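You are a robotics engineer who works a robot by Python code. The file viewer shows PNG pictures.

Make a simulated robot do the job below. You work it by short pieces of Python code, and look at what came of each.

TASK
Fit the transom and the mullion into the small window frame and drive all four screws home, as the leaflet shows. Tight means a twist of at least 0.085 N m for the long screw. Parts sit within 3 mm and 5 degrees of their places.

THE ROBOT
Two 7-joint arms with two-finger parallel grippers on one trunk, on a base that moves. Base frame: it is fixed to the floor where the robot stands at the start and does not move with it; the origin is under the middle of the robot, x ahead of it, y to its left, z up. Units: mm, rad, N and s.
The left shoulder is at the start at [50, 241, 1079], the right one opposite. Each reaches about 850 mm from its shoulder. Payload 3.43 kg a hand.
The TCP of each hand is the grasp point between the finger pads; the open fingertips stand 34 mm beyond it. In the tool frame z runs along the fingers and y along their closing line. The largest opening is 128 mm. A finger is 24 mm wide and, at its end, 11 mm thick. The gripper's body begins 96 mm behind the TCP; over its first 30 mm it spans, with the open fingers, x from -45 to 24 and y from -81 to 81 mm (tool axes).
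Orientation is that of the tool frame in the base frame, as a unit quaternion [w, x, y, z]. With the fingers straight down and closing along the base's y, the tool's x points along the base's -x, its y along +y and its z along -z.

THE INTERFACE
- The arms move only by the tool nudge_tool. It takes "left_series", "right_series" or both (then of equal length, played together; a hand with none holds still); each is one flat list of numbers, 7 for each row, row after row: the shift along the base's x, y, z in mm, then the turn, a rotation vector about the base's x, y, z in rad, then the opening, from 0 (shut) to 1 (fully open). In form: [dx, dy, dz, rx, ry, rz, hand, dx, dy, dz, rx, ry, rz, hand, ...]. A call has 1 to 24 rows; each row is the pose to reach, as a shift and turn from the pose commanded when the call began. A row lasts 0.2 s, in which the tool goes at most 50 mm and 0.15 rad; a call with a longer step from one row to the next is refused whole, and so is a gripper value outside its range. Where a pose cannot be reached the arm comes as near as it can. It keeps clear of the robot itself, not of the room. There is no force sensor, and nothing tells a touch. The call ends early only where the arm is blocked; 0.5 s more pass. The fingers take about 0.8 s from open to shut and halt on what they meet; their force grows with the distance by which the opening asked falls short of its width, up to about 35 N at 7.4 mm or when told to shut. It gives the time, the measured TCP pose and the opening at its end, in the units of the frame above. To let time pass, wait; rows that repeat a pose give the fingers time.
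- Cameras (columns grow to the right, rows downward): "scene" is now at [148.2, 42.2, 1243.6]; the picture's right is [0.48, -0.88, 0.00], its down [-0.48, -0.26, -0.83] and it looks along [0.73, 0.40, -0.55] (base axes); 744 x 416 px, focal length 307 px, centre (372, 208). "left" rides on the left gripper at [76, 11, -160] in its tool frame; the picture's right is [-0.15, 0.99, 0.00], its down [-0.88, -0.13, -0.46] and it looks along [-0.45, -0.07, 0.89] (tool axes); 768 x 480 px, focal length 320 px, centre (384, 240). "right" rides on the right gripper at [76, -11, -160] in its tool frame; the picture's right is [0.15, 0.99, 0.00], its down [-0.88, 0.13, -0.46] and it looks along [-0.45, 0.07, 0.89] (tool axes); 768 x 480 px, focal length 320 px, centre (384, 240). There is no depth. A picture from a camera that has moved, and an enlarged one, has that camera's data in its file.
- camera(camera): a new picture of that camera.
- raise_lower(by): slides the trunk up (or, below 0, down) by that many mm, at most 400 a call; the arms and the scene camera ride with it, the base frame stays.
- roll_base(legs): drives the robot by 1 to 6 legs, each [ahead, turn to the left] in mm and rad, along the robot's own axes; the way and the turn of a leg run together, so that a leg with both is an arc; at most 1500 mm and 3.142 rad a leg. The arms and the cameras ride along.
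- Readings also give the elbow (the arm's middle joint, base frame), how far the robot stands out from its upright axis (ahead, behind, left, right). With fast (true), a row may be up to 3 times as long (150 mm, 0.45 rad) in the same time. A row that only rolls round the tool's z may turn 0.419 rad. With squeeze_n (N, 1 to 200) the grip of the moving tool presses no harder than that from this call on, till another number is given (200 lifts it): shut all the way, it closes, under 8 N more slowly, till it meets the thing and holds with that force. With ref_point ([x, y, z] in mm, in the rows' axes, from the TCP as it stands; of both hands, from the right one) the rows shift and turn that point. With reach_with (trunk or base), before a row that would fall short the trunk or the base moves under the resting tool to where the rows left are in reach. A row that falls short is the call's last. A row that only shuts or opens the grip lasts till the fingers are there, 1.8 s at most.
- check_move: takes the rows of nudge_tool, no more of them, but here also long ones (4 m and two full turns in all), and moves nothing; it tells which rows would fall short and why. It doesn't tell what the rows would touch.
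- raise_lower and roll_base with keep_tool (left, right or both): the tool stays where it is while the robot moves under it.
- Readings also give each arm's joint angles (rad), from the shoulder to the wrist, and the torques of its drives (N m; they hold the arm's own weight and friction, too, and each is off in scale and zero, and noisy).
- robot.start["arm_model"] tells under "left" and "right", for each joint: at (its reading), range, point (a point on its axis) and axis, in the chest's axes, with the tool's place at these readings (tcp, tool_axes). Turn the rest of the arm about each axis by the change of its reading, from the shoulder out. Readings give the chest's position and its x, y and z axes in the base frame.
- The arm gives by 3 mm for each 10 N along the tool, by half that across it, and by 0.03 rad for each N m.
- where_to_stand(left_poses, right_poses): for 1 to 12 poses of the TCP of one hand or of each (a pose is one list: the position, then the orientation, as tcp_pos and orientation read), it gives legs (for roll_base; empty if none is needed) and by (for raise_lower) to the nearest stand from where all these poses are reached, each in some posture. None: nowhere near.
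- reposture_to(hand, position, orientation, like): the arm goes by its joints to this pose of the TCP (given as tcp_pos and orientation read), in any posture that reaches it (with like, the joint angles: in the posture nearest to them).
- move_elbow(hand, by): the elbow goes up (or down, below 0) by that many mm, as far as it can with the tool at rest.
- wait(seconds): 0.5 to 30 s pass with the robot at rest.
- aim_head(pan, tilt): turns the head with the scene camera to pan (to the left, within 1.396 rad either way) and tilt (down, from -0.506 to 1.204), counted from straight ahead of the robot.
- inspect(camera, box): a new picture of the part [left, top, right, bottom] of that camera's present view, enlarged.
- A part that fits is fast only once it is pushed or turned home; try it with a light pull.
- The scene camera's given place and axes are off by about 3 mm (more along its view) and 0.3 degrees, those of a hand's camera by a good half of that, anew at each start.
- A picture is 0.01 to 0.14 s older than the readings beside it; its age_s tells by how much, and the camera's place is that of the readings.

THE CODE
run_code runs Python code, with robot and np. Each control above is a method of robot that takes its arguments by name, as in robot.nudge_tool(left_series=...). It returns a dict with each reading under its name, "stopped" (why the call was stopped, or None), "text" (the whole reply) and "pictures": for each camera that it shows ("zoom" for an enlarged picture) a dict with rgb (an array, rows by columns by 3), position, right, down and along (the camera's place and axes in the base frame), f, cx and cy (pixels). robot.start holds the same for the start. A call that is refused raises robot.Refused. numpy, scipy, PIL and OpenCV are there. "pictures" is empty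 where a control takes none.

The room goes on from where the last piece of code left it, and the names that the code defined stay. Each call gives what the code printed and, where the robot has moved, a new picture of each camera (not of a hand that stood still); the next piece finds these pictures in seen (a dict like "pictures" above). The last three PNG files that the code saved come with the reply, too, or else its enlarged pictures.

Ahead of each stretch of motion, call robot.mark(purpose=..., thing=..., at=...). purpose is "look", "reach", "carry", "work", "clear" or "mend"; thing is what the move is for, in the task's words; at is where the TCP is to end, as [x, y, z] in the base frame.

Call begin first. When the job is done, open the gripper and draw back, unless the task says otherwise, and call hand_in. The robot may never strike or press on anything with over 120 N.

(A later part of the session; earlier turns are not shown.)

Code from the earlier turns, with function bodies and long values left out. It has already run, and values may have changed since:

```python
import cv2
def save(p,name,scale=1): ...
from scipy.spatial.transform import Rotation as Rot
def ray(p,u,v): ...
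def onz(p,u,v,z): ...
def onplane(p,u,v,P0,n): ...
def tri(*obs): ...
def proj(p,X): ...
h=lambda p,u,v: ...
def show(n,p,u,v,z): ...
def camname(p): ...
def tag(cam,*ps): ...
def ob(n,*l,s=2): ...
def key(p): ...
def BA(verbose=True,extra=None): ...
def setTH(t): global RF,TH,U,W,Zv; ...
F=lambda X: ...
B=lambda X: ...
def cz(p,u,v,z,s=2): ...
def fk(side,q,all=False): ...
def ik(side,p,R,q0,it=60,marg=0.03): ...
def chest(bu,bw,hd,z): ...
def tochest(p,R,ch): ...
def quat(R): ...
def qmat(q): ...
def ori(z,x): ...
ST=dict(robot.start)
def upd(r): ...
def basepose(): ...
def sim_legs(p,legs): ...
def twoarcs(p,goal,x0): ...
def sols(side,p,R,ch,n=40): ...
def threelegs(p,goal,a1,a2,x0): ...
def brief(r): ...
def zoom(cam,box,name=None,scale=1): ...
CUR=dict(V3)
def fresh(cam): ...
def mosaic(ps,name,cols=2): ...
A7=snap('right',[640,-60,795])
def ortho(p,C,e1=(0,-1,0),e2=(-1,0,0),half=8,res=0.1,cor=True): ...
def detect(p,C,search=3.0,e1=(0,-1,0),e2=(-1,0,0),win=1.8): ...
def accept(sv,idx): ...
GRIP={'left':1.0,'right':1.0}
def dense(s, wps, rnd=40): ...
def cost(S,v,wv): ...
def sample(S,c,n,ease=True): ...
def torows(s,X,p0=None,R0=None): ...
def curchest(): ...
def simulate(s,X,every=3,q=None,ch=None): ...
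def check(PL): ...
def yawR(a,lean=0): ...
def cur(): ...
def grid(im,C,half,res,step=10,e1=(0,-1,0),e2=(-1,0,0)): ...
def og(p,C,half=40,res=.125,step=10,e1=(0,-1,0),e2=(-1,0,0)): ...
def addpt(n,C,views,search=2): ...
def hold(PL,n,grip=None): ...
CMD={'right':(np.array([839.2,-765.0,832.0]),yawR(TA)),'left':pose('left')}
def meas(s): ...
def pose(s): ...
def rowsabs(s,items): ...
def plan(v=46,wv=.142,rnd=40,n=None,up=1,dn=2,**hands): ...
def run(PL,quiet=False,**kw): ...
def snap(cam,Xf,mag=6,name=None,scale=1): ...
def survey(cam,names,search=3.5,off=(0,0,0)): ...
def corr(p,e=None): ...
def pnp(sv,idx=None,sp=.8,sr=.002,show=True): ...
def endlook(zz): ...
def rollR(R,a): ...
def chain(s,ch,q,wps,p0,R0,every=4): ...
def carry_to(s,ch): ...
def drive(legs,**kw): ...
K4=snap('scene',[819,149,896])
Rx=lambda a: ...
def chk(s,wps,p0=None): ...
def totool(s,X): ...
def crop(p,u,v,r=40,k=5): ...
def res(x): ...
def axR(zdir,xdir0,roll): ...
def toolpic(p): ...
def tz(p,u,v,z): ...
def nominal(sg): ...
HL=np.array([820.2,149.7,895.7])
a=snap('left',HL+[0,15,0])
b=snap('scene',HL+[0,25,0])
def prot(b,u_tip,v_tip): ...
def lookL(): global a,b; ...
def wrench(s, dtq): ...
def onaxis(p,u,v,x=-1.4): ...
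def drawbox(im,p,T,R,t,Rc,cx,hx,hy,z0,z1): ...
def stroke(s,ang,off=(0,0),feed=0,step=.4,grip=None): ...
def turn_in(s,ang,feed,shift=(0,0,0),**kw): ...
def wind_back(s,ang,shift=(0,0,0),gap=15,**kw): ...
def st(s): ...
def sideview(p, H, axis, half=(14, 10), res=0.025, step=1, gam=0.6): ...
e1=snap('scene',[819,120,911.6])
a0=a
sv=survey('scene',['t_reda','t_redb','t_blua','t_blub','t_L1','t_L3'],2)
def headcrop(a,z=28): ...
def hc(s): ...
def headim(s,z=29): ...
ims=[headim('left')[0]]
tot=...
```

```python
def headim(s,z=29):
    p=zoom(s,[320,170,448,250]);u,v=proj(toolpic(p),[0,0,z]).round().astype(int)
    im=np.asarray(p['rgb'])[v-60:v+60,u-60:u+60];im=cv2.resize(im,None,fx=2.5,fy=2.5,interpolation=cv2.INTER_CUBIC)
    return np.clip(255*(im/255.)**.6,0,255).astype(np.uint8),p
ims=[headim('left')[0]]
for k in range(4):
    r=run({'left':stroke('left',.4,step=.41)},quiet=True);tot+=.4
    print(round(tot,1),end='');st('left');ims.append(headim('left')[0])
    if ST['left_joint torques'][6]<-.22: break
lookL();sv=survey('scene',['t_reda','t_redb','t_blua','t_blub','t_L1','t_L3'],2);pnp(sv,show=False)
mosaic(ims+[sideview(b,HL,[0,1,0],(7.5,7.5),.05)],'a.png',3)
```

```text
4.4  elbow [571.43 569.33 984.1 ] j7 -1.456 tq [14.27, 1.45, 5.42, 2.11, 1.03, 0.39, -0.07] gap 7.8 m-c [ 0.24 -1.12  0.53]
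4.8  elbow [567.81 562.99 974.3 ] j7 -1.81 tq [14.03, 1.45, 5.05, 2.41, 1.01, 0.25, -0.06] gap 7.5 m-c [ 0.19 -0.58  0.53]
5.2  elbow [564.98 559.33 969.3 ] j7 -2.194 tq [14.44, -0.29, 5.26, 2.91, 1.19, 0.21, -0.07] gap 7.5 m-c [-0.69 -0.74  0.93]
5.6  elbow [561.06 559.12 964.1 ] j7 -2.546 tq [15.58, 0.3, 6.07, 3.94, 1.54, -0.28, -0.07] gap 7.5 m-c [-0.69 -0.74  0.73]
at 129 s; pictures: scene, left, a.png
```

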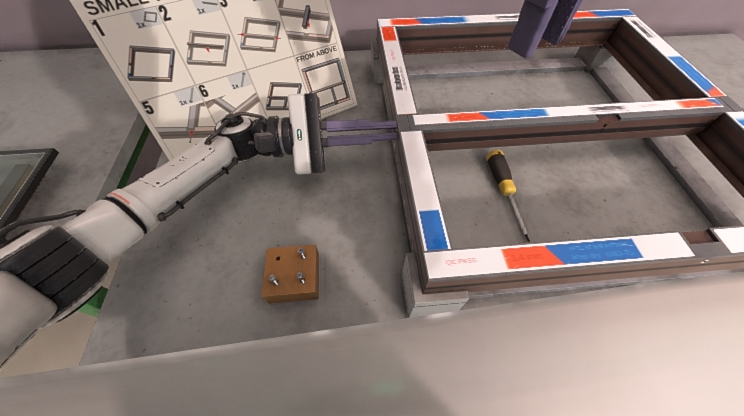

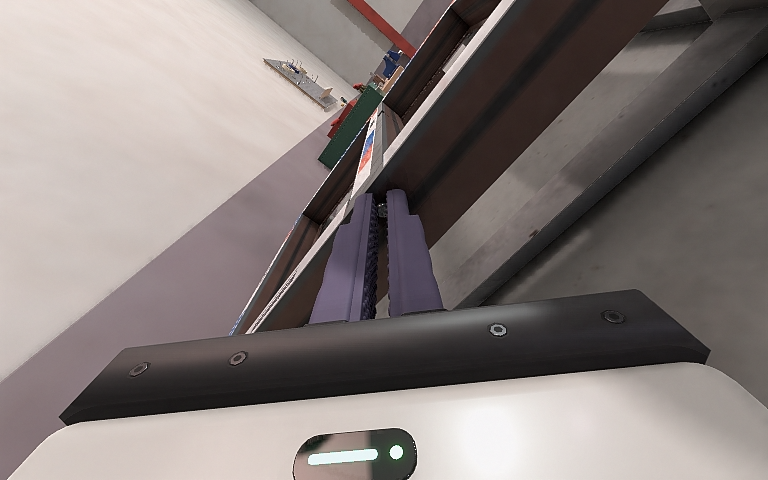

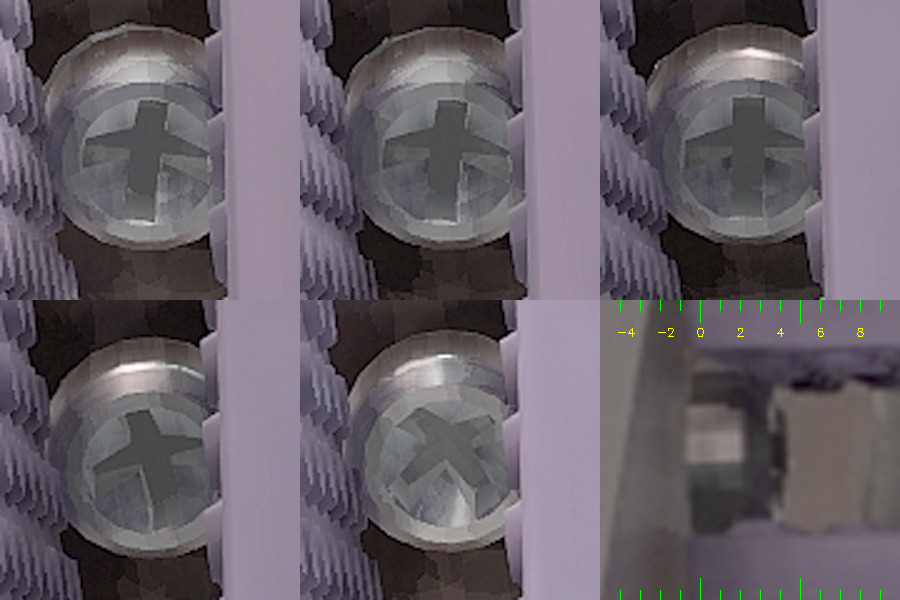

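```python
r=robot.inspect(camera='left',box=[320,170,448,250]);print([k for k in r])
def tqavg(s,n=8):
    L=[]
    for i in range(n):
        r=upd(robot.wait(seconds=0.5));L.append(r[s+'_joint torques'])
    L=np.array(L);print('  j7',L[:,6].tolist(),'mean',L.mean(0).round(3).tolist(),'se',round(L[:,6].std(ddof=1)/np.sqrt(n),3));return L.mean(0)
t18=tqavg('left',8)
ims=[headim('left')[0]]
r=run({'left':rowsabs('left',[(None,None,0)]*2)},quiet=True,squeeze_n=200);st('left');ims.append(headim('left')[0])
r=run({'left':stroke('left',.25,step=.13)},quiet=True);st('left');ims.append(headim('left')[0])
r=run({'left':stroke('left',.2,step=.1)},quiet=True);st('left');ims.append(headim('left')[0])
t35=tqavg('left',8)
mosaic(ims,'a.png',4)
```

```text
['stopped', 'text', '6.00 times; it has an f, cx and cy of its own', 'pictures']
  j7 [-0.02, -0.01, -0.01, -0.01, -0.02, -0.02, -0.03, -0.03] mean [16.176, -0.164, 6.191, 3.644, 1.746, -0.279, -0.019] se 0.003
  elbow [561.06 559.12 964.1 ] j7 -2.545 tq [16.12, -0.06, 6.2, 3.62, 1.75, -0.29, -0.03] gap 7.5 m-c [-0.69 -0.74  0.73]
  elbow [557.21 554.09 959.2 ] j7 -2.777 tq [14.27, -0.65, 5.02, 3.66, 1.28, 0.2, -0.07] gap 7.8 m-c [-1.   -0.75  0.53]
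  elbow [555.86 556.25 952.3 ] j7 -2.96 tq [14.26, -0.23, 5.0, 4.55, 1.22, 0.08, -0.08] gap 7.7 m-c [ 0.77 -0.02  0.03]
  j7 [0.01, 0.02, 0.0, -0.01, -0.01, -0.01, 0.01, -0.01] mean [14.35, -0.456, 4.449, 4.174, 1.174, 0.245, -0.0] se 0.004
at 139 s; pictures: scene, left, a.png
```

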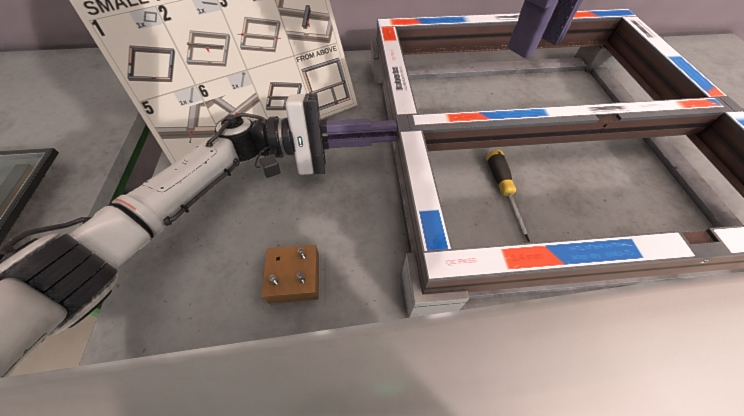

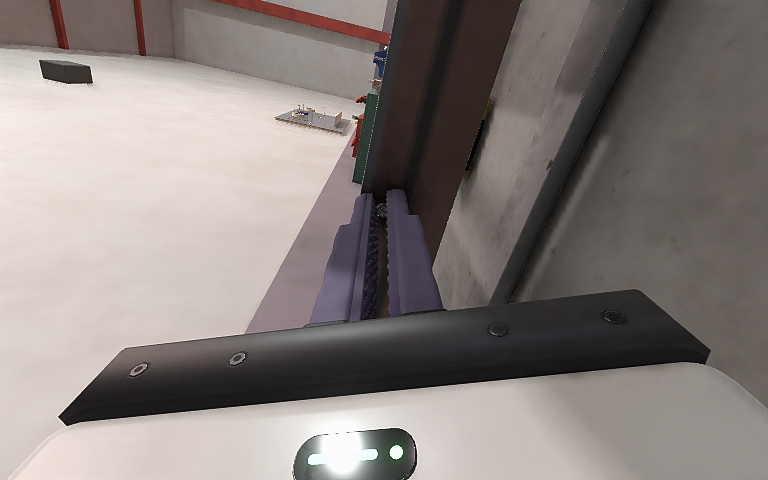

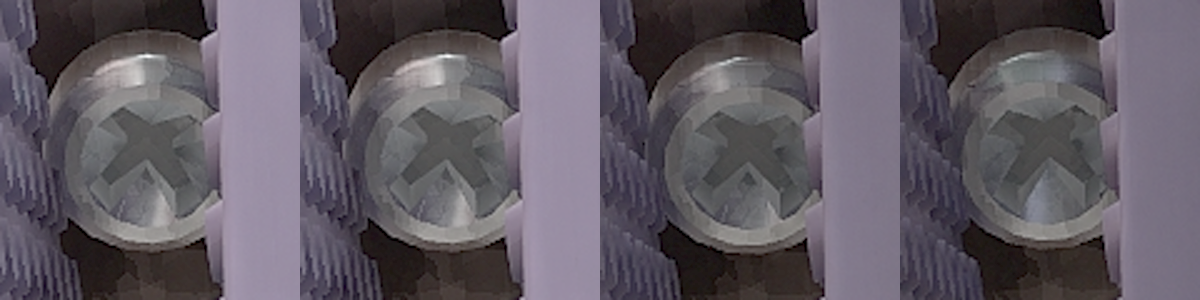

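```python
r=wind_back('left',3.2,(0,0,.3),quiet=True);st('left')
ims=[headim('left')[0]]
r=run({'left':rowsabs('left',[(None,None,0)]*3)},quiet=True,squeeze_n=200);st('left');ims.append(headim('left')[0])
for k in range(6):
    r=run({'left':stroke('left',.4,step=.2)},quiet=True);st('left');ims.append(headim('left')[0])
mosaic(ims,'a.png',4)
```

```text
elbow [ 588.52  570.82 1015.1 ] j7 -0.059 tq [15.26, 0.58, 4.96, 1.69, 0.79, 0.44, 0.0] gap 15.4 m-c [-0.43 -1.35  0.73]
  elbow [ 588.52  570.82 1015.1 ] j7 -0.066 tq [16.0, -0.15, 6.15, 1.38, 1.36, 0.5, -0.04] gap 7.5 m-c [-0.16 -1.12  0.03]
  elbow [ 582.43  569.57 1007.3 ] j7 -0.419 tq [15.85, 0.87, 6.49, 1.67, 1.53, 0.65, -0.07] gap 7.5 m-c [-0.16 -1.12 -0.17]
  elbow [579.89 569.06 999.1 ] j7 -0.78 tq [16.73, 1.54, 6.83, 2.31, 1.63, 0.75, -0.02] gap 7.6 m-c [ 0.19 -1.01 -0.07]
  elbow [575.82 568.68 991.6 ] j7 -1.134 tq [15.85, -1.28, 5.81, 3.44, 1.53, 1.04, 0.03] gap 7.3 m-c [0.43 1.63 1.03]
  elbow [571.31 570.72 984.3 ] j7 -1.511 tq [13.92, -0.4, 4.93, 3.94, 0.84, 1.05, -0.15] gap 7.4 m-c [0.05 1.74 0.93]
  elbow [565.39 569.   976.3 ] j7 -1.862 tq [14.07, -0.34, 4.57, 3.98, 0.81, 1.01, -0.16] gap 7.1 m-c [-0.05  1.77  0.73]
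  elbow [565.  563.7 964.7] j7 -2.225 tq [13.09, -0.58, 4.34, 2.89, 0.83, 0.27, 0.0] gap 7.6 m-c [0.18 0.04 1.23]
at 149 s; pictures: scene, left, a.png
```

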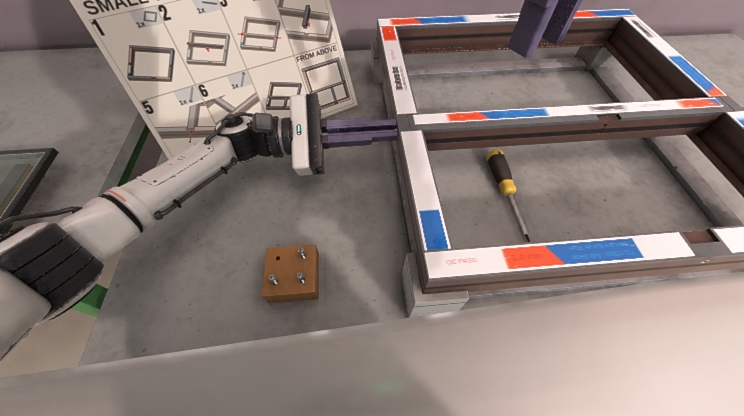

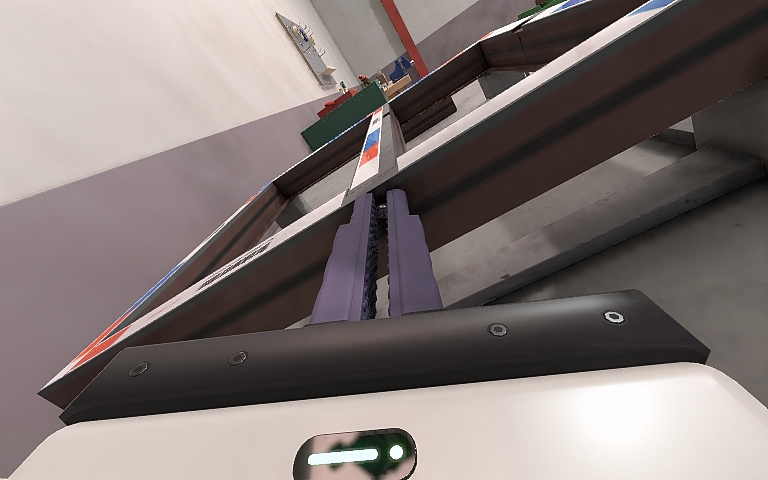

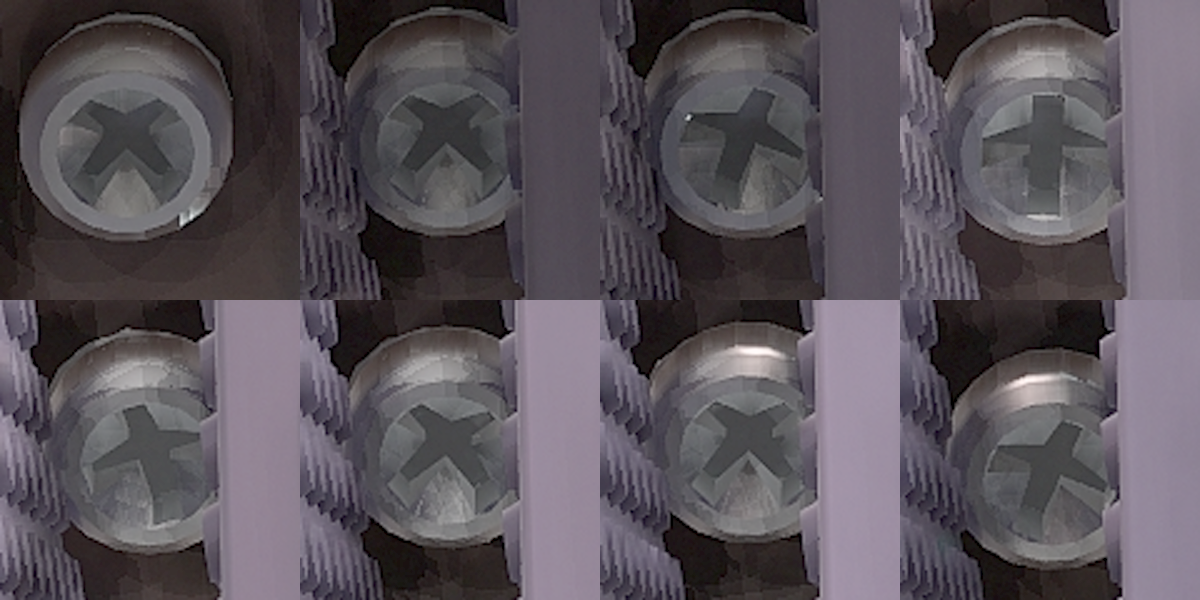

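```python
print('tool x',F(CMD['left'][1][:,0]))
p0,R0=CMD['left'];tq0=np.array(upd(robot.wait(seconds=.5))['left_joint torques']);ims=[headim('left')[0]];m0=meas('left')[0]
for d in (1.5,3,4.5):
    r=run({'left':rowsabs('left',[(p0-F(R0[:,0])*d,None,0)])},quiet=True)
    f=wrench('left',np.array(ST['left_joint torques'])-tq0)
    print(d,'force',f,'along -x',-f@F(R0[:,0]),'moved',(meas('left')[0]-m0)@F(R0[:,0]),ST['left_joint torques'],ST['left_finger_gap']);ims.append(headim('left')[0])
mosaic(ims,'a.png',4)
```

```text
tool x [-0.4   0.    0.92]
1.5 force [ 2.04 -1.16 -3.34] along -x 3.876551448236604 moved -0.10286087976690265 [11.47, 0.29, 2.87, 1.64, -0.08, -0.45, -0.04] 7.6
3 force [ 3.5  -1.27 -4.83] along -x 5.825110784710915 moved -0.32454811439560116 [11.46, 0.97, 2.56, 0.85, -0.34, -0.93, -0.04] 7.6
4.5 force [ 4.69 -2.04 -6.23] along -x 7.576418044519404 moved -0.4544598984275478 [11.65, 1.08, 2.26, 0.28, -0.62, -1.33, -0.01] 7.6
at 151 s; pictures: scene, a.png
```

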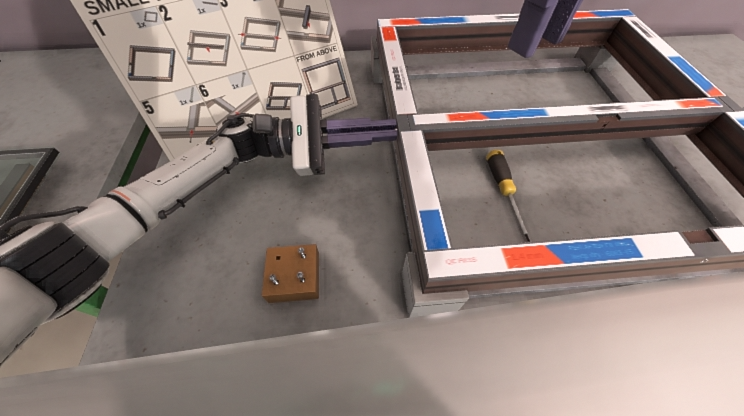

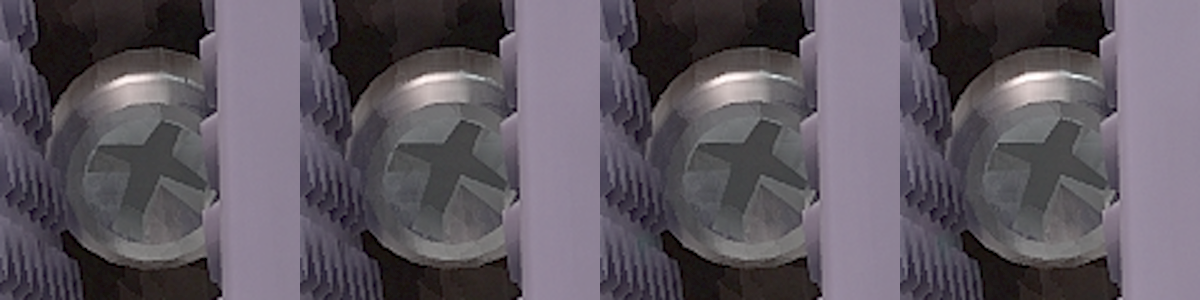

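```python
ims=[]
for sq in (14,10,7,5,3.5,2.5):
    r=run({'left':rowsabs('left',[(None,None,0)]*2)},quiet=True,squeeze_n=sq)
    f=wrench('left',np.array(ST['left_joint torques'])-tq0);fx=-f@F(R0[:,0])
    print(sq,'along -x',round(fx,2),'moved',round((meas('left')[0]-m0)@F(R0[:,0]),2),ST['left_joint torques'],ST['left_finger_gap']);ims.append(headim('left')[0])
    if fx<4.5: break
mosaic(ims,'a.png',3)
```

```text
14 along -x 6.14 moved -2.28 [12.46, 1.33, 2.56, 1.05, -0.26, -1.23, 0.03] 7.8
10 along -x 4.51 moved -3.38 [12.3, 0.93, 2.84, 1.71, -0.07, -0.79, 0.02] 8.1
7 along -x 1.6 moved -4.45 [13.42, 0.76, 3.59, 2.58, 0.5, -0.35, 0.05] 8.1
at 153 s; pictures: scene, left, a.png
```

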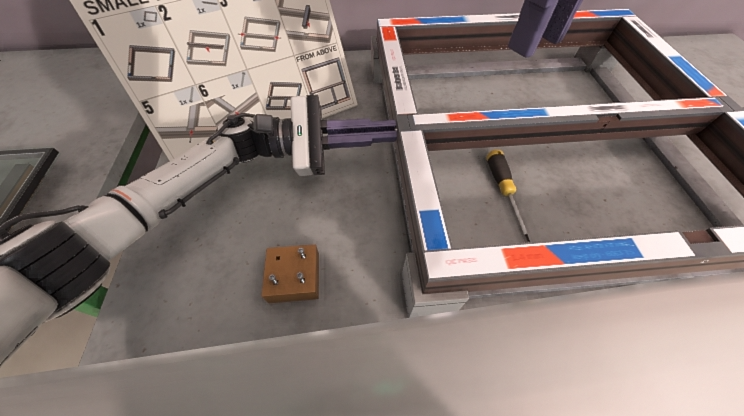

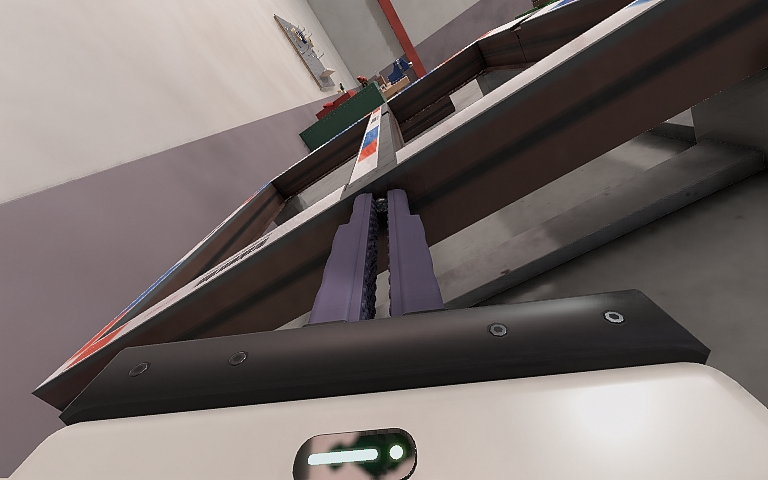

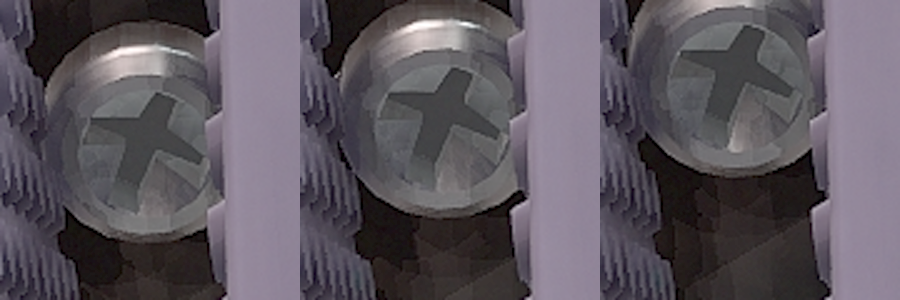

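```python
CUR.clear()
d1=snap('scene',[760,-62,797],4);d2=snap('right',[760,-62,797],4);d3=snap('scene',[650,-62,790]);d4=snap('right',[650,-62,790])
mosaic([d1,d2,d3,d4],'a.png')
mosaic([og(d1,[770,-62,797],(40,70),.2,10),og(d2,[770,-62,797],(40,70),.2,10),og(A7,[665,-62,788],(40,70),.2,10)],'b.png',3)
```

```text
at 153 s; pictures: a.png, b.png
```

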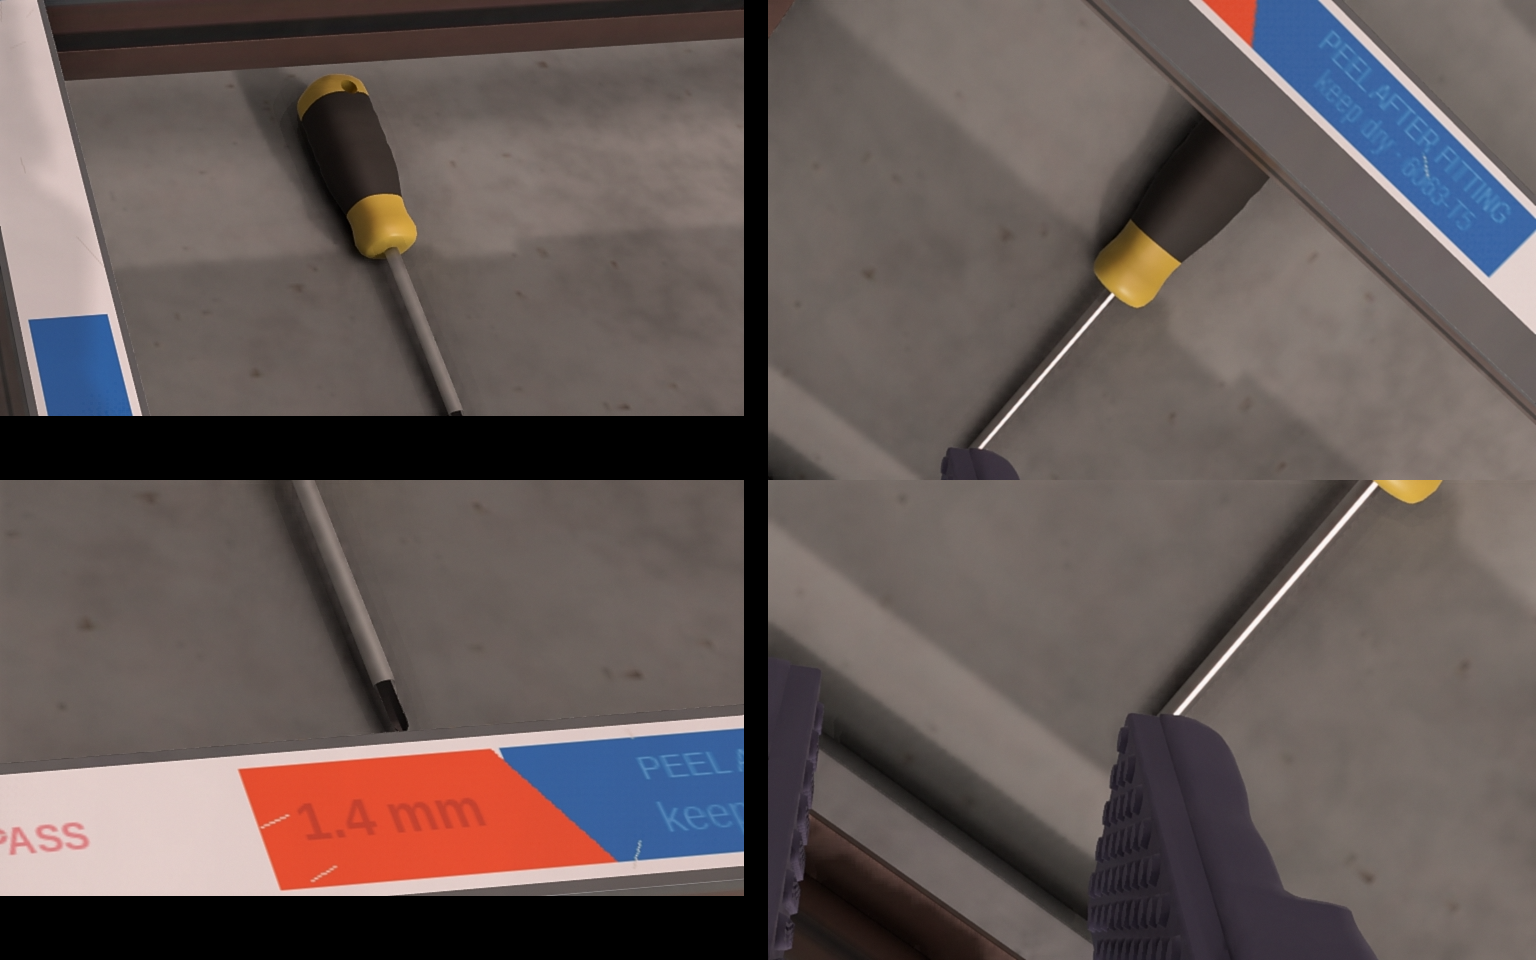

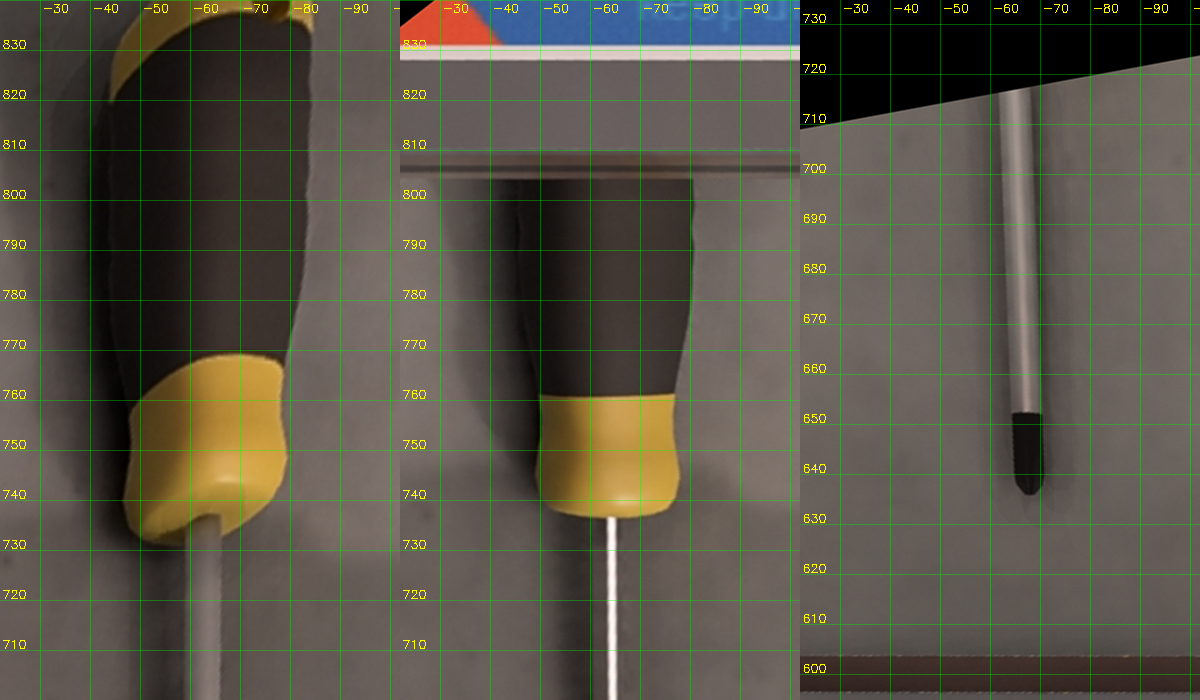

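```python
tipD=tri((corr(A7),357,215),(corr(d3),405,249));bl=tri((corr(A7),343,271),(corr(d3),384,202));root=tri((corr(d1),391,251),(corr(d2),341,291))
for x in(tipD,bl,root): print(F(x[0]),x[1])
ax=F(root[0])-F(bl[0]);ax/=np.linalg.norm(ax);print('axis',ax)
print('butt',F(onplane(corr(d1),331,95,root[0],W)), 'hole',cz(d1,349,86,812,1))
SD_HOME=(F(tipD[0]),F(root[0]),ax)
gp=F(root[0])+ax*43;print('grip point',gp)
AD=np.arctan2(ax[1],ax[0])
PLr=plan(rnd=30,right=[([gp[0]-8,gp[1],990],yawR(AD),56),([gp[0],gp[1],875],None,56)])
simulate('right',PLr['right'],2);check(PLr)
ch=curchest()
for ang in(0.3,0,-.4,-.8):
    R=Rot.from_rotvec(W*ang).as_matrix()@yawR(np.pi/2);P=np.array([820,154+143,895.7])-F(R[:,2])*20
    q,e=ik('right',*tochest(B(P),R,ch),[2,-.2,-1.6,1,-1,1.5,0]);print(ang,P,q,round(e,4),F(ch[0]+ch[1]@fk('right',q,True)[2][3]))
```

```text
[636.43 -67.94 787.83] [0.25 0.25]
[652.46 -67.45 787.85] [0.03 0.03]
[736.09 -62.98 795.59] [0.39 0.39]
axis [0.99 0.05 0.09]
butt [832.63 -62.98 800.17] hole [827.36 -66.57 812.  ]
grip point [778.85 -60.69 799.54]
1 [ 721.   12. 1092.] [ 2.17  0.85 -1.75  1.75 -1.13  1.78  0.59] 0.0 elb [ 539. -217. 1259.]
3 [ 751.  -32. 1030.] [ 2.07  0.94 -1.84  1.73 -1.26  1.67  0.64] 0.0 elb [ 533. -236. 1229.]
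5 [773. -61. 957.] [ 1.95  0.98 -1.91  1.69 -1.37  1.53  0.67] 0.0 elb [ 535. -244. 1202.]
7 [778. -61. 889.] [ 1.83  0.97 -1.96  1.68 -1.44  1.38  0.67] 0.0 elb [ 544. -241. 1179.]
8 [779. -61. 875.] [ 1.8   0.96 -1.97  1.67 -1.46  1.35  0.67] 0.0 elb [ 546. -240. 1175.]
every row is in reach
0.3 [825.91 297.   914.81] [ 1.59 -0.37 -1.85  0.07 -1.12  1.81 -1.01] 0.0615 [ 619.48  138.35 1138.51]
0 [820.  297.  915.7] [ 1.74 -0.08 -1.85  0.92 -1.26  1.44 -0.56] 0.0 [ 646.06   53.81 1183.45]
-0.4 [812.21 297.   914.12] [ 1.91  0.   -2.02  1.45 -1.58  1.14 -0.06] 0.0 [ 638.69   26.02 1233.11]
-0.8 [805.65 297.   909.63] [ 2.05 -0.15 -2.24  1.73 -2.02  1.08  0.57] 0.0 [ 616.62   68.3  1268.33]
at 153 s; pictures: scene
```

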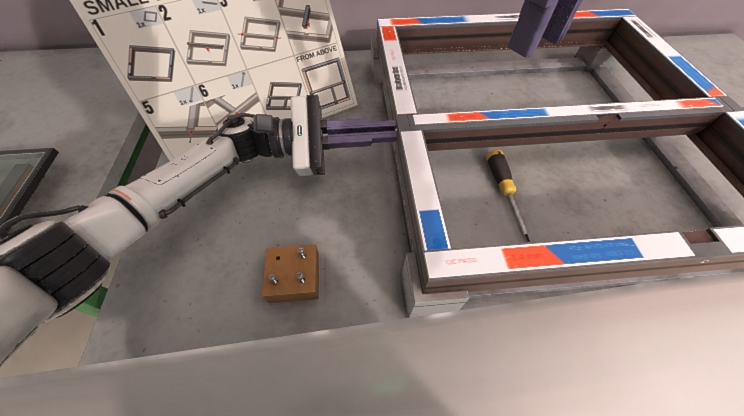

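```python
axD=np.array([0.9945,0.0515,0.091]);axD/=np.linalg.norm(axD);rootD=F(root[0]);tipD0=rootD-axD*100.3
gp=rootD+axD*66;print(gp)
al=np.radians(22);hdir=np.array([axD[0],axD[1],0]);hdir/=np.linalg.norm(hdir)
RD=ori(hdir*np.sin(al)+np.array([0,0,-np.cos(al)]),hdir);zD=F(RD[:,2])
GZ=21.0;tcpD=gp-zD*GZ
robot.mark(purpose="clear", thing="left screw", at=B([700,395,935]).tolist())
r=run({'left':rowsabs('left',[(None,None,22)])},quiet=True,squeeze_n=200)
pL,RL=CMD['left'];RV=ori([0.1,-1,-.05],[0,0,1])
robot.mark(purpose="reach", thing="screwdriver", at=B(tcpD).tolist())
PL=plan(rnd=25,right=[(tcpD-zD*170,RD,56),(tcpD-zD*45,None,56)],left=[(pL+[0,40,0],None,22),([700,395,935],RV,22)])
simulate('left',PL['left'],3);check(PL)
r=run(PL)
e1=snap('right',gp+[-20,0,0],3);e2=snap('scene',gp+[-10,0,20],4)
mosaic([e1,e2],'a.png')
```

```text
[801.73 -59.58 801.59]
2 [795. 261. 900.] [ 0.89  0.55 -1.18  1.2  -0.41  1.02 -2.13] 0.0 elb [530. 632. 972.]
5 [738. 341. 921.] [ 0.82  0.9  -1.17  1.55 -0.33  0.96 -1.95] 0.0 elb [ 464.  714. 1002.]
8 [700. 395. 935.] [ 0.77  1.12 -1.15  1.7  -0.25  0.98 -1.87] 0.0 elb [ 416.  752. 1035.]
every row is in reach
t 155.9 stopped None base [281.86 231.63   0.05] chest z 1138.4 out [507.0, 280.0, 579.0, 590.0]
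left tcp [699.77 393.93 935.5 ] z [0.098, -0.994, -0.047] x [0.003, -0.047, 0.999] gap 22.1 elb [ 417.24  753.28 1036.6 ]
   q [0.784, 1.119, -1.175, 1.693, -0.232, 0.976, -1.88] tq [8.76, 6.29, 5.9, 2.33, 1.0, 0.42, -0.05]
right tcp [777.58 -62.42 864.2 ] z [0.373, 0.017, -0.928] x [0.926, 0.053, 0.374] gap 55.1 elb [ 491.22 -280.88 1156.7 ]
   q [1.765, 1.185, -1.988, 2.039, -1.937, 1.089, 0.958] tq [10.45, 0.0, 6.73, 0.36, -0.28, -0.34, -0.11]
  > left joints allow a turn about the tool's z of: [1.745, -5.411]
  > right joints allow a turn about the tool's z of: [2.094, -4.014]
right meas-cmd [ 0.55 -1.57  1.41] [-4.38  0.83  4.21]
left meas-cmd [-0.23 -1.07  0.5 ] [-2.01 -2.25 -1.15]
at 156 s; pictures: scene, right, left, a.png
```

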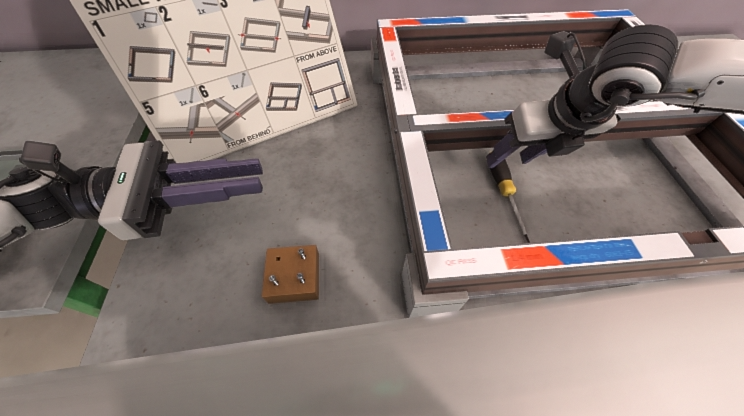

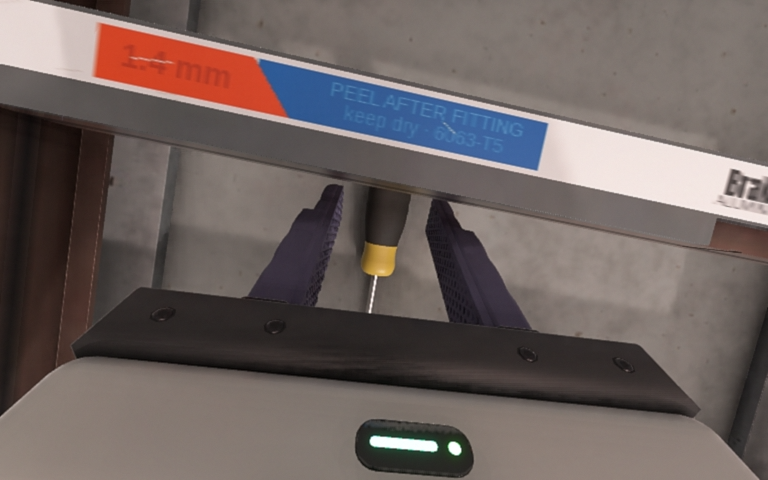

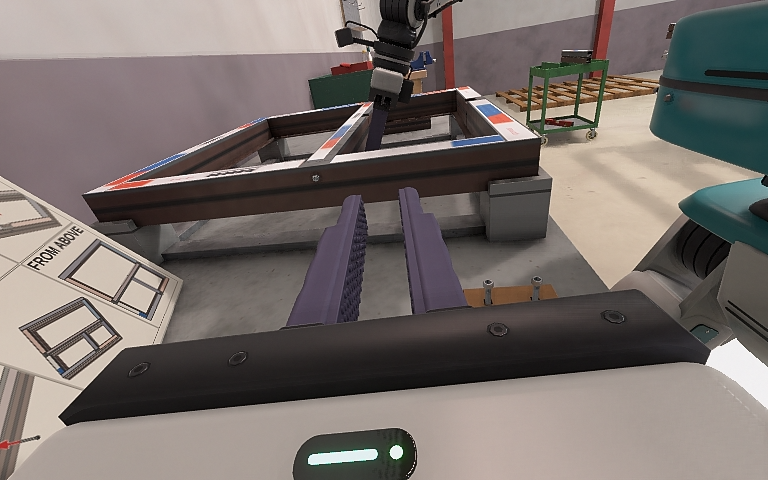

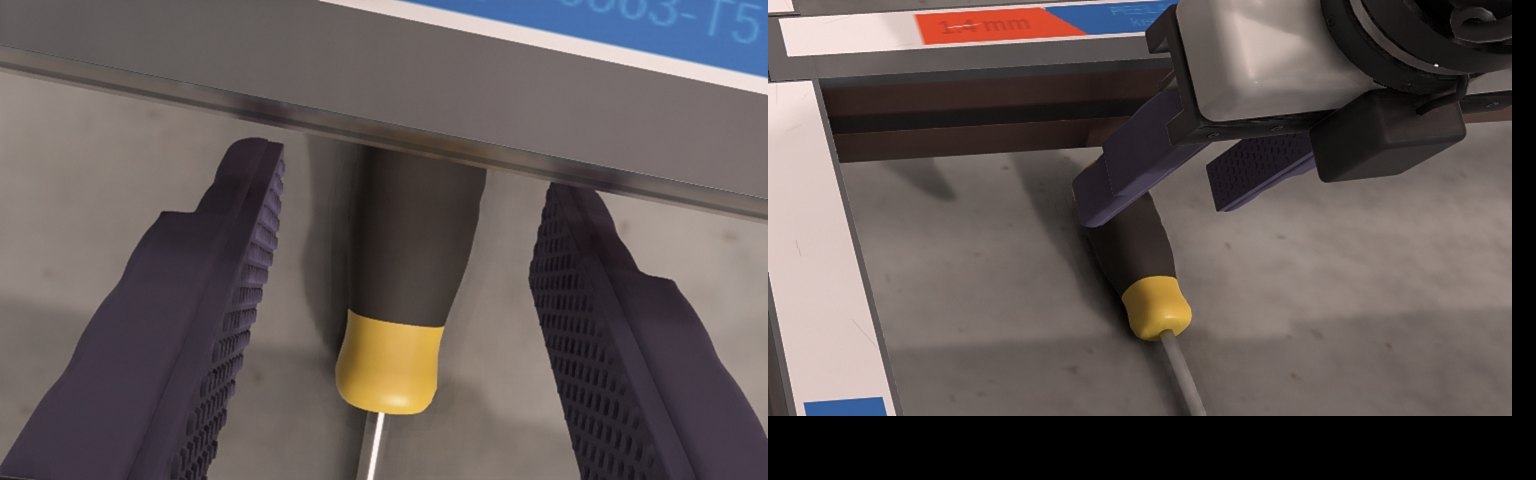

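```python
print('teal front',[F(onplane(corr(fresh('left')),652,125,B([0,w_,0]),W)) for w_ in (380,330,230)])
print('driver in right tool',[totool('right',B(x)) for x in (rootD,gp)], tz(e1,381,412,totool('right',B(rootD))[2]))
off=np.array([0,1.0,-.5])
X=rowsabs('right',[(tcpD+off-zD*d,None,54) for d in (35,20,7,0)]+[(None,None,0)]*4)
r=run({'right':X},squeeze_n=200)
e1=snap('right',gp+[-20,0,0],3);e2=snap('scene',gp+[-40,0,0],4)
mosaic([e1,e2],'a.png')
```

```text
teal front [array([566.94, 380.  , 970.9 ]), array([535.57, 330.  , 957.18]), array([472.84, 230.  , 929.76])]
driver in right tool [array([-64.09,  -2.07,  48.15]), array([-0.88, -1.76, 67.13])] [-61.17   2.1   48.15]
t 158.2 stopped None base [281.83 231.54   0.05] chest z 1136.6 out [525.0, 280.0, 579.0, 580.0]
left tcp [699.99 393.97 935.  ] z [0.097, -0.994, -0.048] x [0.002, -0.048, 0.999] gap 22.1 elb [ 418.24  752.05 1032.8 ]
   q [0.787, 1.121, -1.175, 1.696, -0.234, 0.976, -1.874] tq [9.15, 6.2, 5.76, 2.34, 0.96, 0.32, -0.02]
right tcp [795.1  -58.77 822.2 ] z [0.374, 0.022, -0.927] x [0.926, 0.048, 0.375] gap 31.7 elb [ 513.15 -265.28 1148.  ]
   q [1.703, 1.105, -2.053, 1.936, -1.984, 0.97, 0.988] tq [11.45, -0.07, 6.83, -0.14, -0.29, -0.24, -0.12]
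  > right joints allow a turn about the tool's z of: [2.094, -4.014]
right meas-cmd [1.23 0.22 1.64] [2.22 0.06 1.47]
at 158 s; pictures: scene, right, a.png
```

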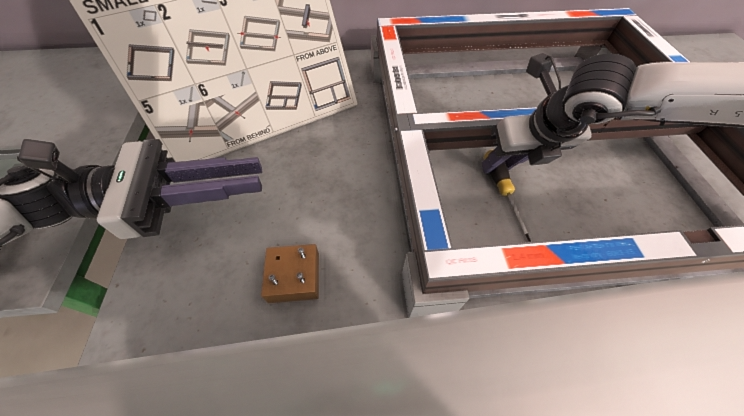

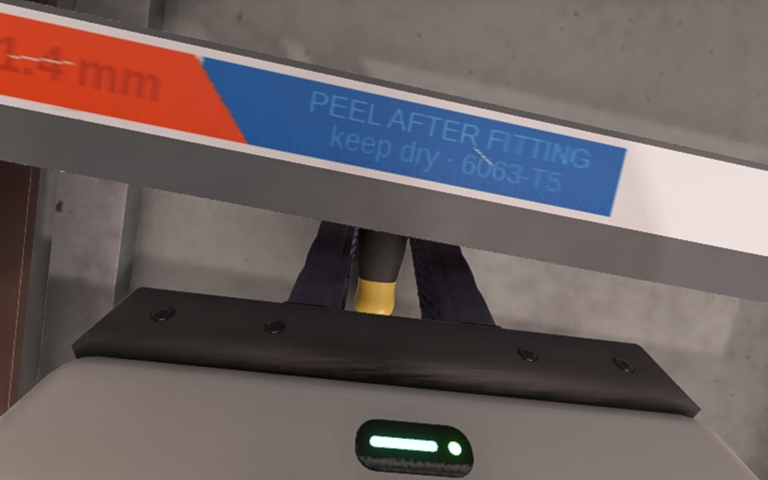

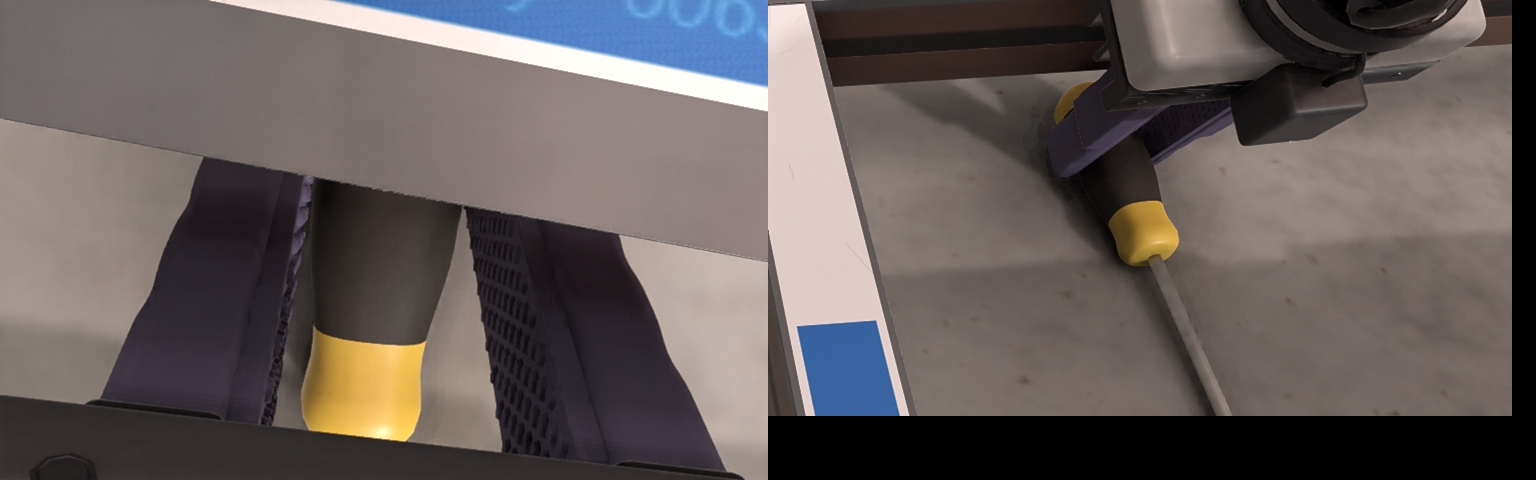

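```python
DRV={'right':dict(tip=totool('right',B(tipD0))*[1,0,1],dir=meas('right')[1].T@B(-axD))};DRV['right']['dir'][1]=0;print(DRV)
PICK_R=(CMD['right'][0].copy(),CMD['right'][1].copy())
BOX={'transom':([799.5,-450,856.5],[840,130,912]),'front':([539,-469,850],[580,150,912]),'frontlip':([539,-469,850],[592,150,858]),'left':([539,109.5,850],[1176,150,912]),'leftlip':([539,97,850],[1176,150,858]),
 'right':([539,-469.5,850],[1176,-429.5,912]),'rightlip':([539,-469,850],[1176,-417,858]),'back':([1135,-469,850],[1176,150,912]),'table':([500,-947,755],[1266,636,782.4]),
 'jigF':([540,-420,782],[592,100,800]),'jigL':([590,95,782],[1130,150,800]),'jigR':([590,-469,782],[1130,-415,800]),'jigFL':([526,90,782],[600,164,869]),'jigFR':([526,-483,782],[600,-410,869]),
 'block':([570,300,782],[650,380,840]),'mullion':([638,-645,782],[891,-601,837.5])}
def boxpts(lo,hi,n=12):
    g=[np.linspace(l,h,max(2,int((h-l)/n)+2)) for l,h in zip(lo,hi)];P=np.array(np.meshgrid(*g)).reshape(3,-1).T
    return P[((P==lo)|(P==hi)).any(1)]
def handpts(s,gap):
    sg=1 if s=='left' else -1;g=gap/2
    P=[boxpts([-12,g,5],[12,g+11,31],4),boxpts([-12,-g-11,5],[12,-g,31],4),boxpts([-12,g,-96],[12,g+19,5],6),boxpts([-12,-g-19,-96],[12,-g,5],6),boxpts([-24,-81,-150],[24,81,-96]),boxpts([-55,-20,-150],[-24,20,-96]),boxpts([62,sg*11-14,-190],[101,sg*11+14,-153])]
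    for z,rr in((-165,42),(-190,45),(-215,50),(-236,52),(-260,48)): P.append(np.array([[rr*np.cos(t),rr*np.sin(t),z] for t in np.linspace(0,6.28,16)]))
    return np.vstack(P)
def drvpts(D):
    L=np.concatenate([np.arange(0,100,5.),np.arange(100,198,4.)]);rad=np.where(L<100,3,np.where(L<128,15,18.5));return D['tip']-L[:,None]*D['dir'],rad
def clearance(s,X,held=None,skip=(),sub=3,show=True):
    out={};X=np.vstack([np.concatenate([CMD[s][0],Rot.from_matrix(CMD[s][1]).as_quat(),[GRIP[s]]]),X])
    for i in range(1,len(X)):
        for t in np.arange(1,sub+1)/sub:
            q0,q1=X[i-1,3:7],X[i,3:7];q1=q1 if q0@q1>0 else -q1
            p=X[i-1,:3]*(1-t)+X[i,:3]*t;R=RF.T@Rot.from_quat(q0*(1-t)+q1*t).as_matrix();gap=max(X[i,7]*128,ST[s+'_finger_gap'] if X[i,7]==0 else 0)
            sets={'hand':(handpts(s,gap),0)}
            if held is not None: sets['held']=held
            for nm,(P,rad) in sets.items():
                Pw=p+P@R.T
                for bn,(lo,hi) in BOX.items():
                    if bn in skip: continue
                    d=np.maximum(np.array(lo)-Pw,Pw-np.array(hi));dist=(np.linalg.norm(np.maximum(d,0),axis=1)+np.minimum(d.max(1),0)-rad).min()
                    if dist<out.get((nm,bn),(25,))[0]: out[(nm,bn)]=(round(float(dist),1),i-1)
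    if show: print(s,'clearance',out)
    return out
def drvpose(s,tip,direc,up,swing=0):
    # tool pose that puts the driver's tip at `tip`, pointing along `direc`, wrist towards `up`, swung clockwise by `swing`
    D=DRV[s];d=D['dir']/np.linalg.norm(D['dir']);b=np.array([0,0,-1.]);b=b-d*(b@d);b/=np.linalg.norm(b)
    dw=np.array(direc,float);dw/=np.linalg.norm(dw);uw=np.array(up,float);uw-=dw*(uw@dw);uw/=np.linalg.norm(uw);uw=Rot.from_rotvec(dw*swing).apply(uw)
    Rf=np.array([dw,uw,np.cross(dw,uw)]).T@np.array([d,b,np.cross(d,b)])
    return np.array(tip,float)-Rf@D['tip'],RF@Rf
Rz=lambda a:Rot.from_rotvec([0,0,a]).as_matrix()
p,R=CMD['right']
headL=HL+[0,4,0]
pre=drvpose('right',headL+[0,14,0],[0,-1,0],[0,0,1],0.0)
wps=[(p+[-8,0,14],None,0),(p+[-52,0,24],Rz(.55)@R,0),([735,-35,975],Rz(1.0)@R,0),([790,270,990],pre[1],0),(pre[0]+[0,8,40],None,0),(pre[0],None,0)]
PL=plan(v=36,wv=.12,rnd=18,up=2,dn=3,right=wps);X=PL['right'];print(len(X));clearance('right',X,drvpts(DRV['right']));simulate('right',X,4);check(PL)
```

```text
{'right': {'tip': array([-160.84,    0.  ,  -26.45]), 'dir': array([-0.96,  0.  , -0.29])}}
23
right clearance {('hand', 'transom'): (6.2, 0), ('hand', 'table'): (8.2, 0), ('held', 'table'): (-1.1, 0), ('held', 'transom'): (12.6, 6), ('held', 'jigF'): (16.7, 4), ('held', 'left'): (14.7, 22)}
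3 [760. -59. 840.] [ 1.77  1.26 -2.07  2.04 -1.86  0.93  0.55] 0.0 elb [ 471. -290. 1150.]
7 [738. -46. 917.] [ 1.93  1.34 -1.98  2.05 -1.48  1.1  -0.12] 0.0 elb [ 446. -299. 1161.]
11 [750.  51. 979.] [ 1.99  1.03 -1.88  1.93 -1.26  1.2  -0.3 ] 0.0 elb [ 522. -253. 1203.]
15 [776. 191. 986.] [ 1.92  0.55 -1.81  1.64 -1.17  1.2  -0.36] 0.0 elb [ 611. -139. 1225.]
19 [814. 323. 964.] [ 1.8   0.08 -1.77  1.11 -1.13  1.26 -0.55] 0.0 elb [ 648.    4. 1203.]
22 [820. 329. 917.] [ 1.72  0.05 -1.81  1.06 -1.17  1.19 -0.58] 0.0 elb [ 652.   15. 1177.]
every row is in reach
at 158 s; pictures: scene
```

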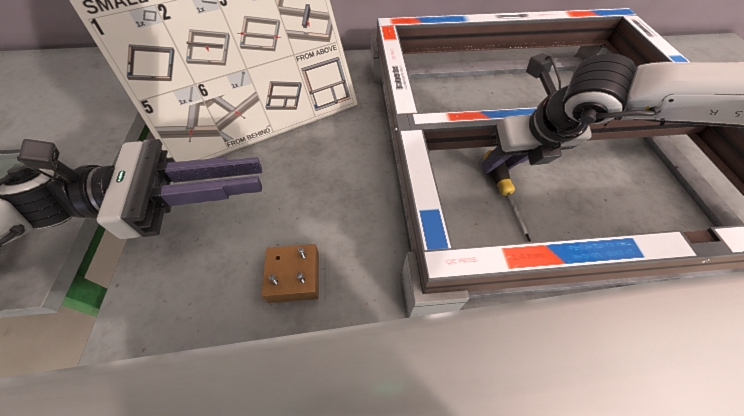

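```python
robot.mark(purpose="carry", thing="screwdriver to the left screw", at=B(pre[0]).tolist())
g0=zoom('right',[300,180,460,330])
PL=plan(v=32,wv=.12,rnd=18,up=2,dn=2,right=wps[:3]);clearance('right',PL['right'],drvpts(DRV['right']))
r=run(PL)
g1=zoom('right',[300,180,460,330]);tp=meas('right')[0]+F(meas('right')[1]@DRV['right']['tip'])
e2=snap('scene',tp);e3=snap('left',tp)
for p in(e2,e3): print(proj(corr(p),B(tp)))
mosaic([g0,g1,e2,e3],'a.png')
```

```text
right clearance {('hand', 'transom'): (6.0, 0), ('hand', 'table'): (8.0, 0), ('held', 'table'): (-1.4, 0), ('held', 'transom'): (12.6, 6), ('held', 'jigF'): (16.7, 4)}
t 161.0 stopped None base [281.83 231.54   0.05] chest z 1136.2 out [487.0, 280.0, 579.0, 600.0]
left tcp [700.11 394.04 935.1 ] z [0.1, -0.994, -0.047] x [0.001, -0.047, 0.999] gap 22.1 elb [ 418.24  752.05 1032.8 ]
   q [0.789, 1.121, -1.175, 1.696, -0.234, 0.976, -1.874] tq [8.49, 5.41, 5.66, 2.16, 0.98, 0.35, -0.04]
right tcp [735.6  -33.45 976.6 ] z [0.185, 0.329, -0.926] x [0.461, 0.804, 0.377] gap 31.7 elb [ 457.07 -293.03 1176.4 ]
   q [2.04, 1.297, -1.915, 1.986, -1.285, 1.257, -0.344] tq [9.83, -2.17, 7.03, -0.62, 0.16, -0.49, -0.07]
  > right joints allow a turn about the tool's z of: [3.316, -2.618]
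right meas-cmd [0.6  1.55 1.6 ] [ 3.76  1.24 -0.17]
[370.91 207.27]
[386.09 238.95]
at 161 s; pictures: scene, right, a.png
```

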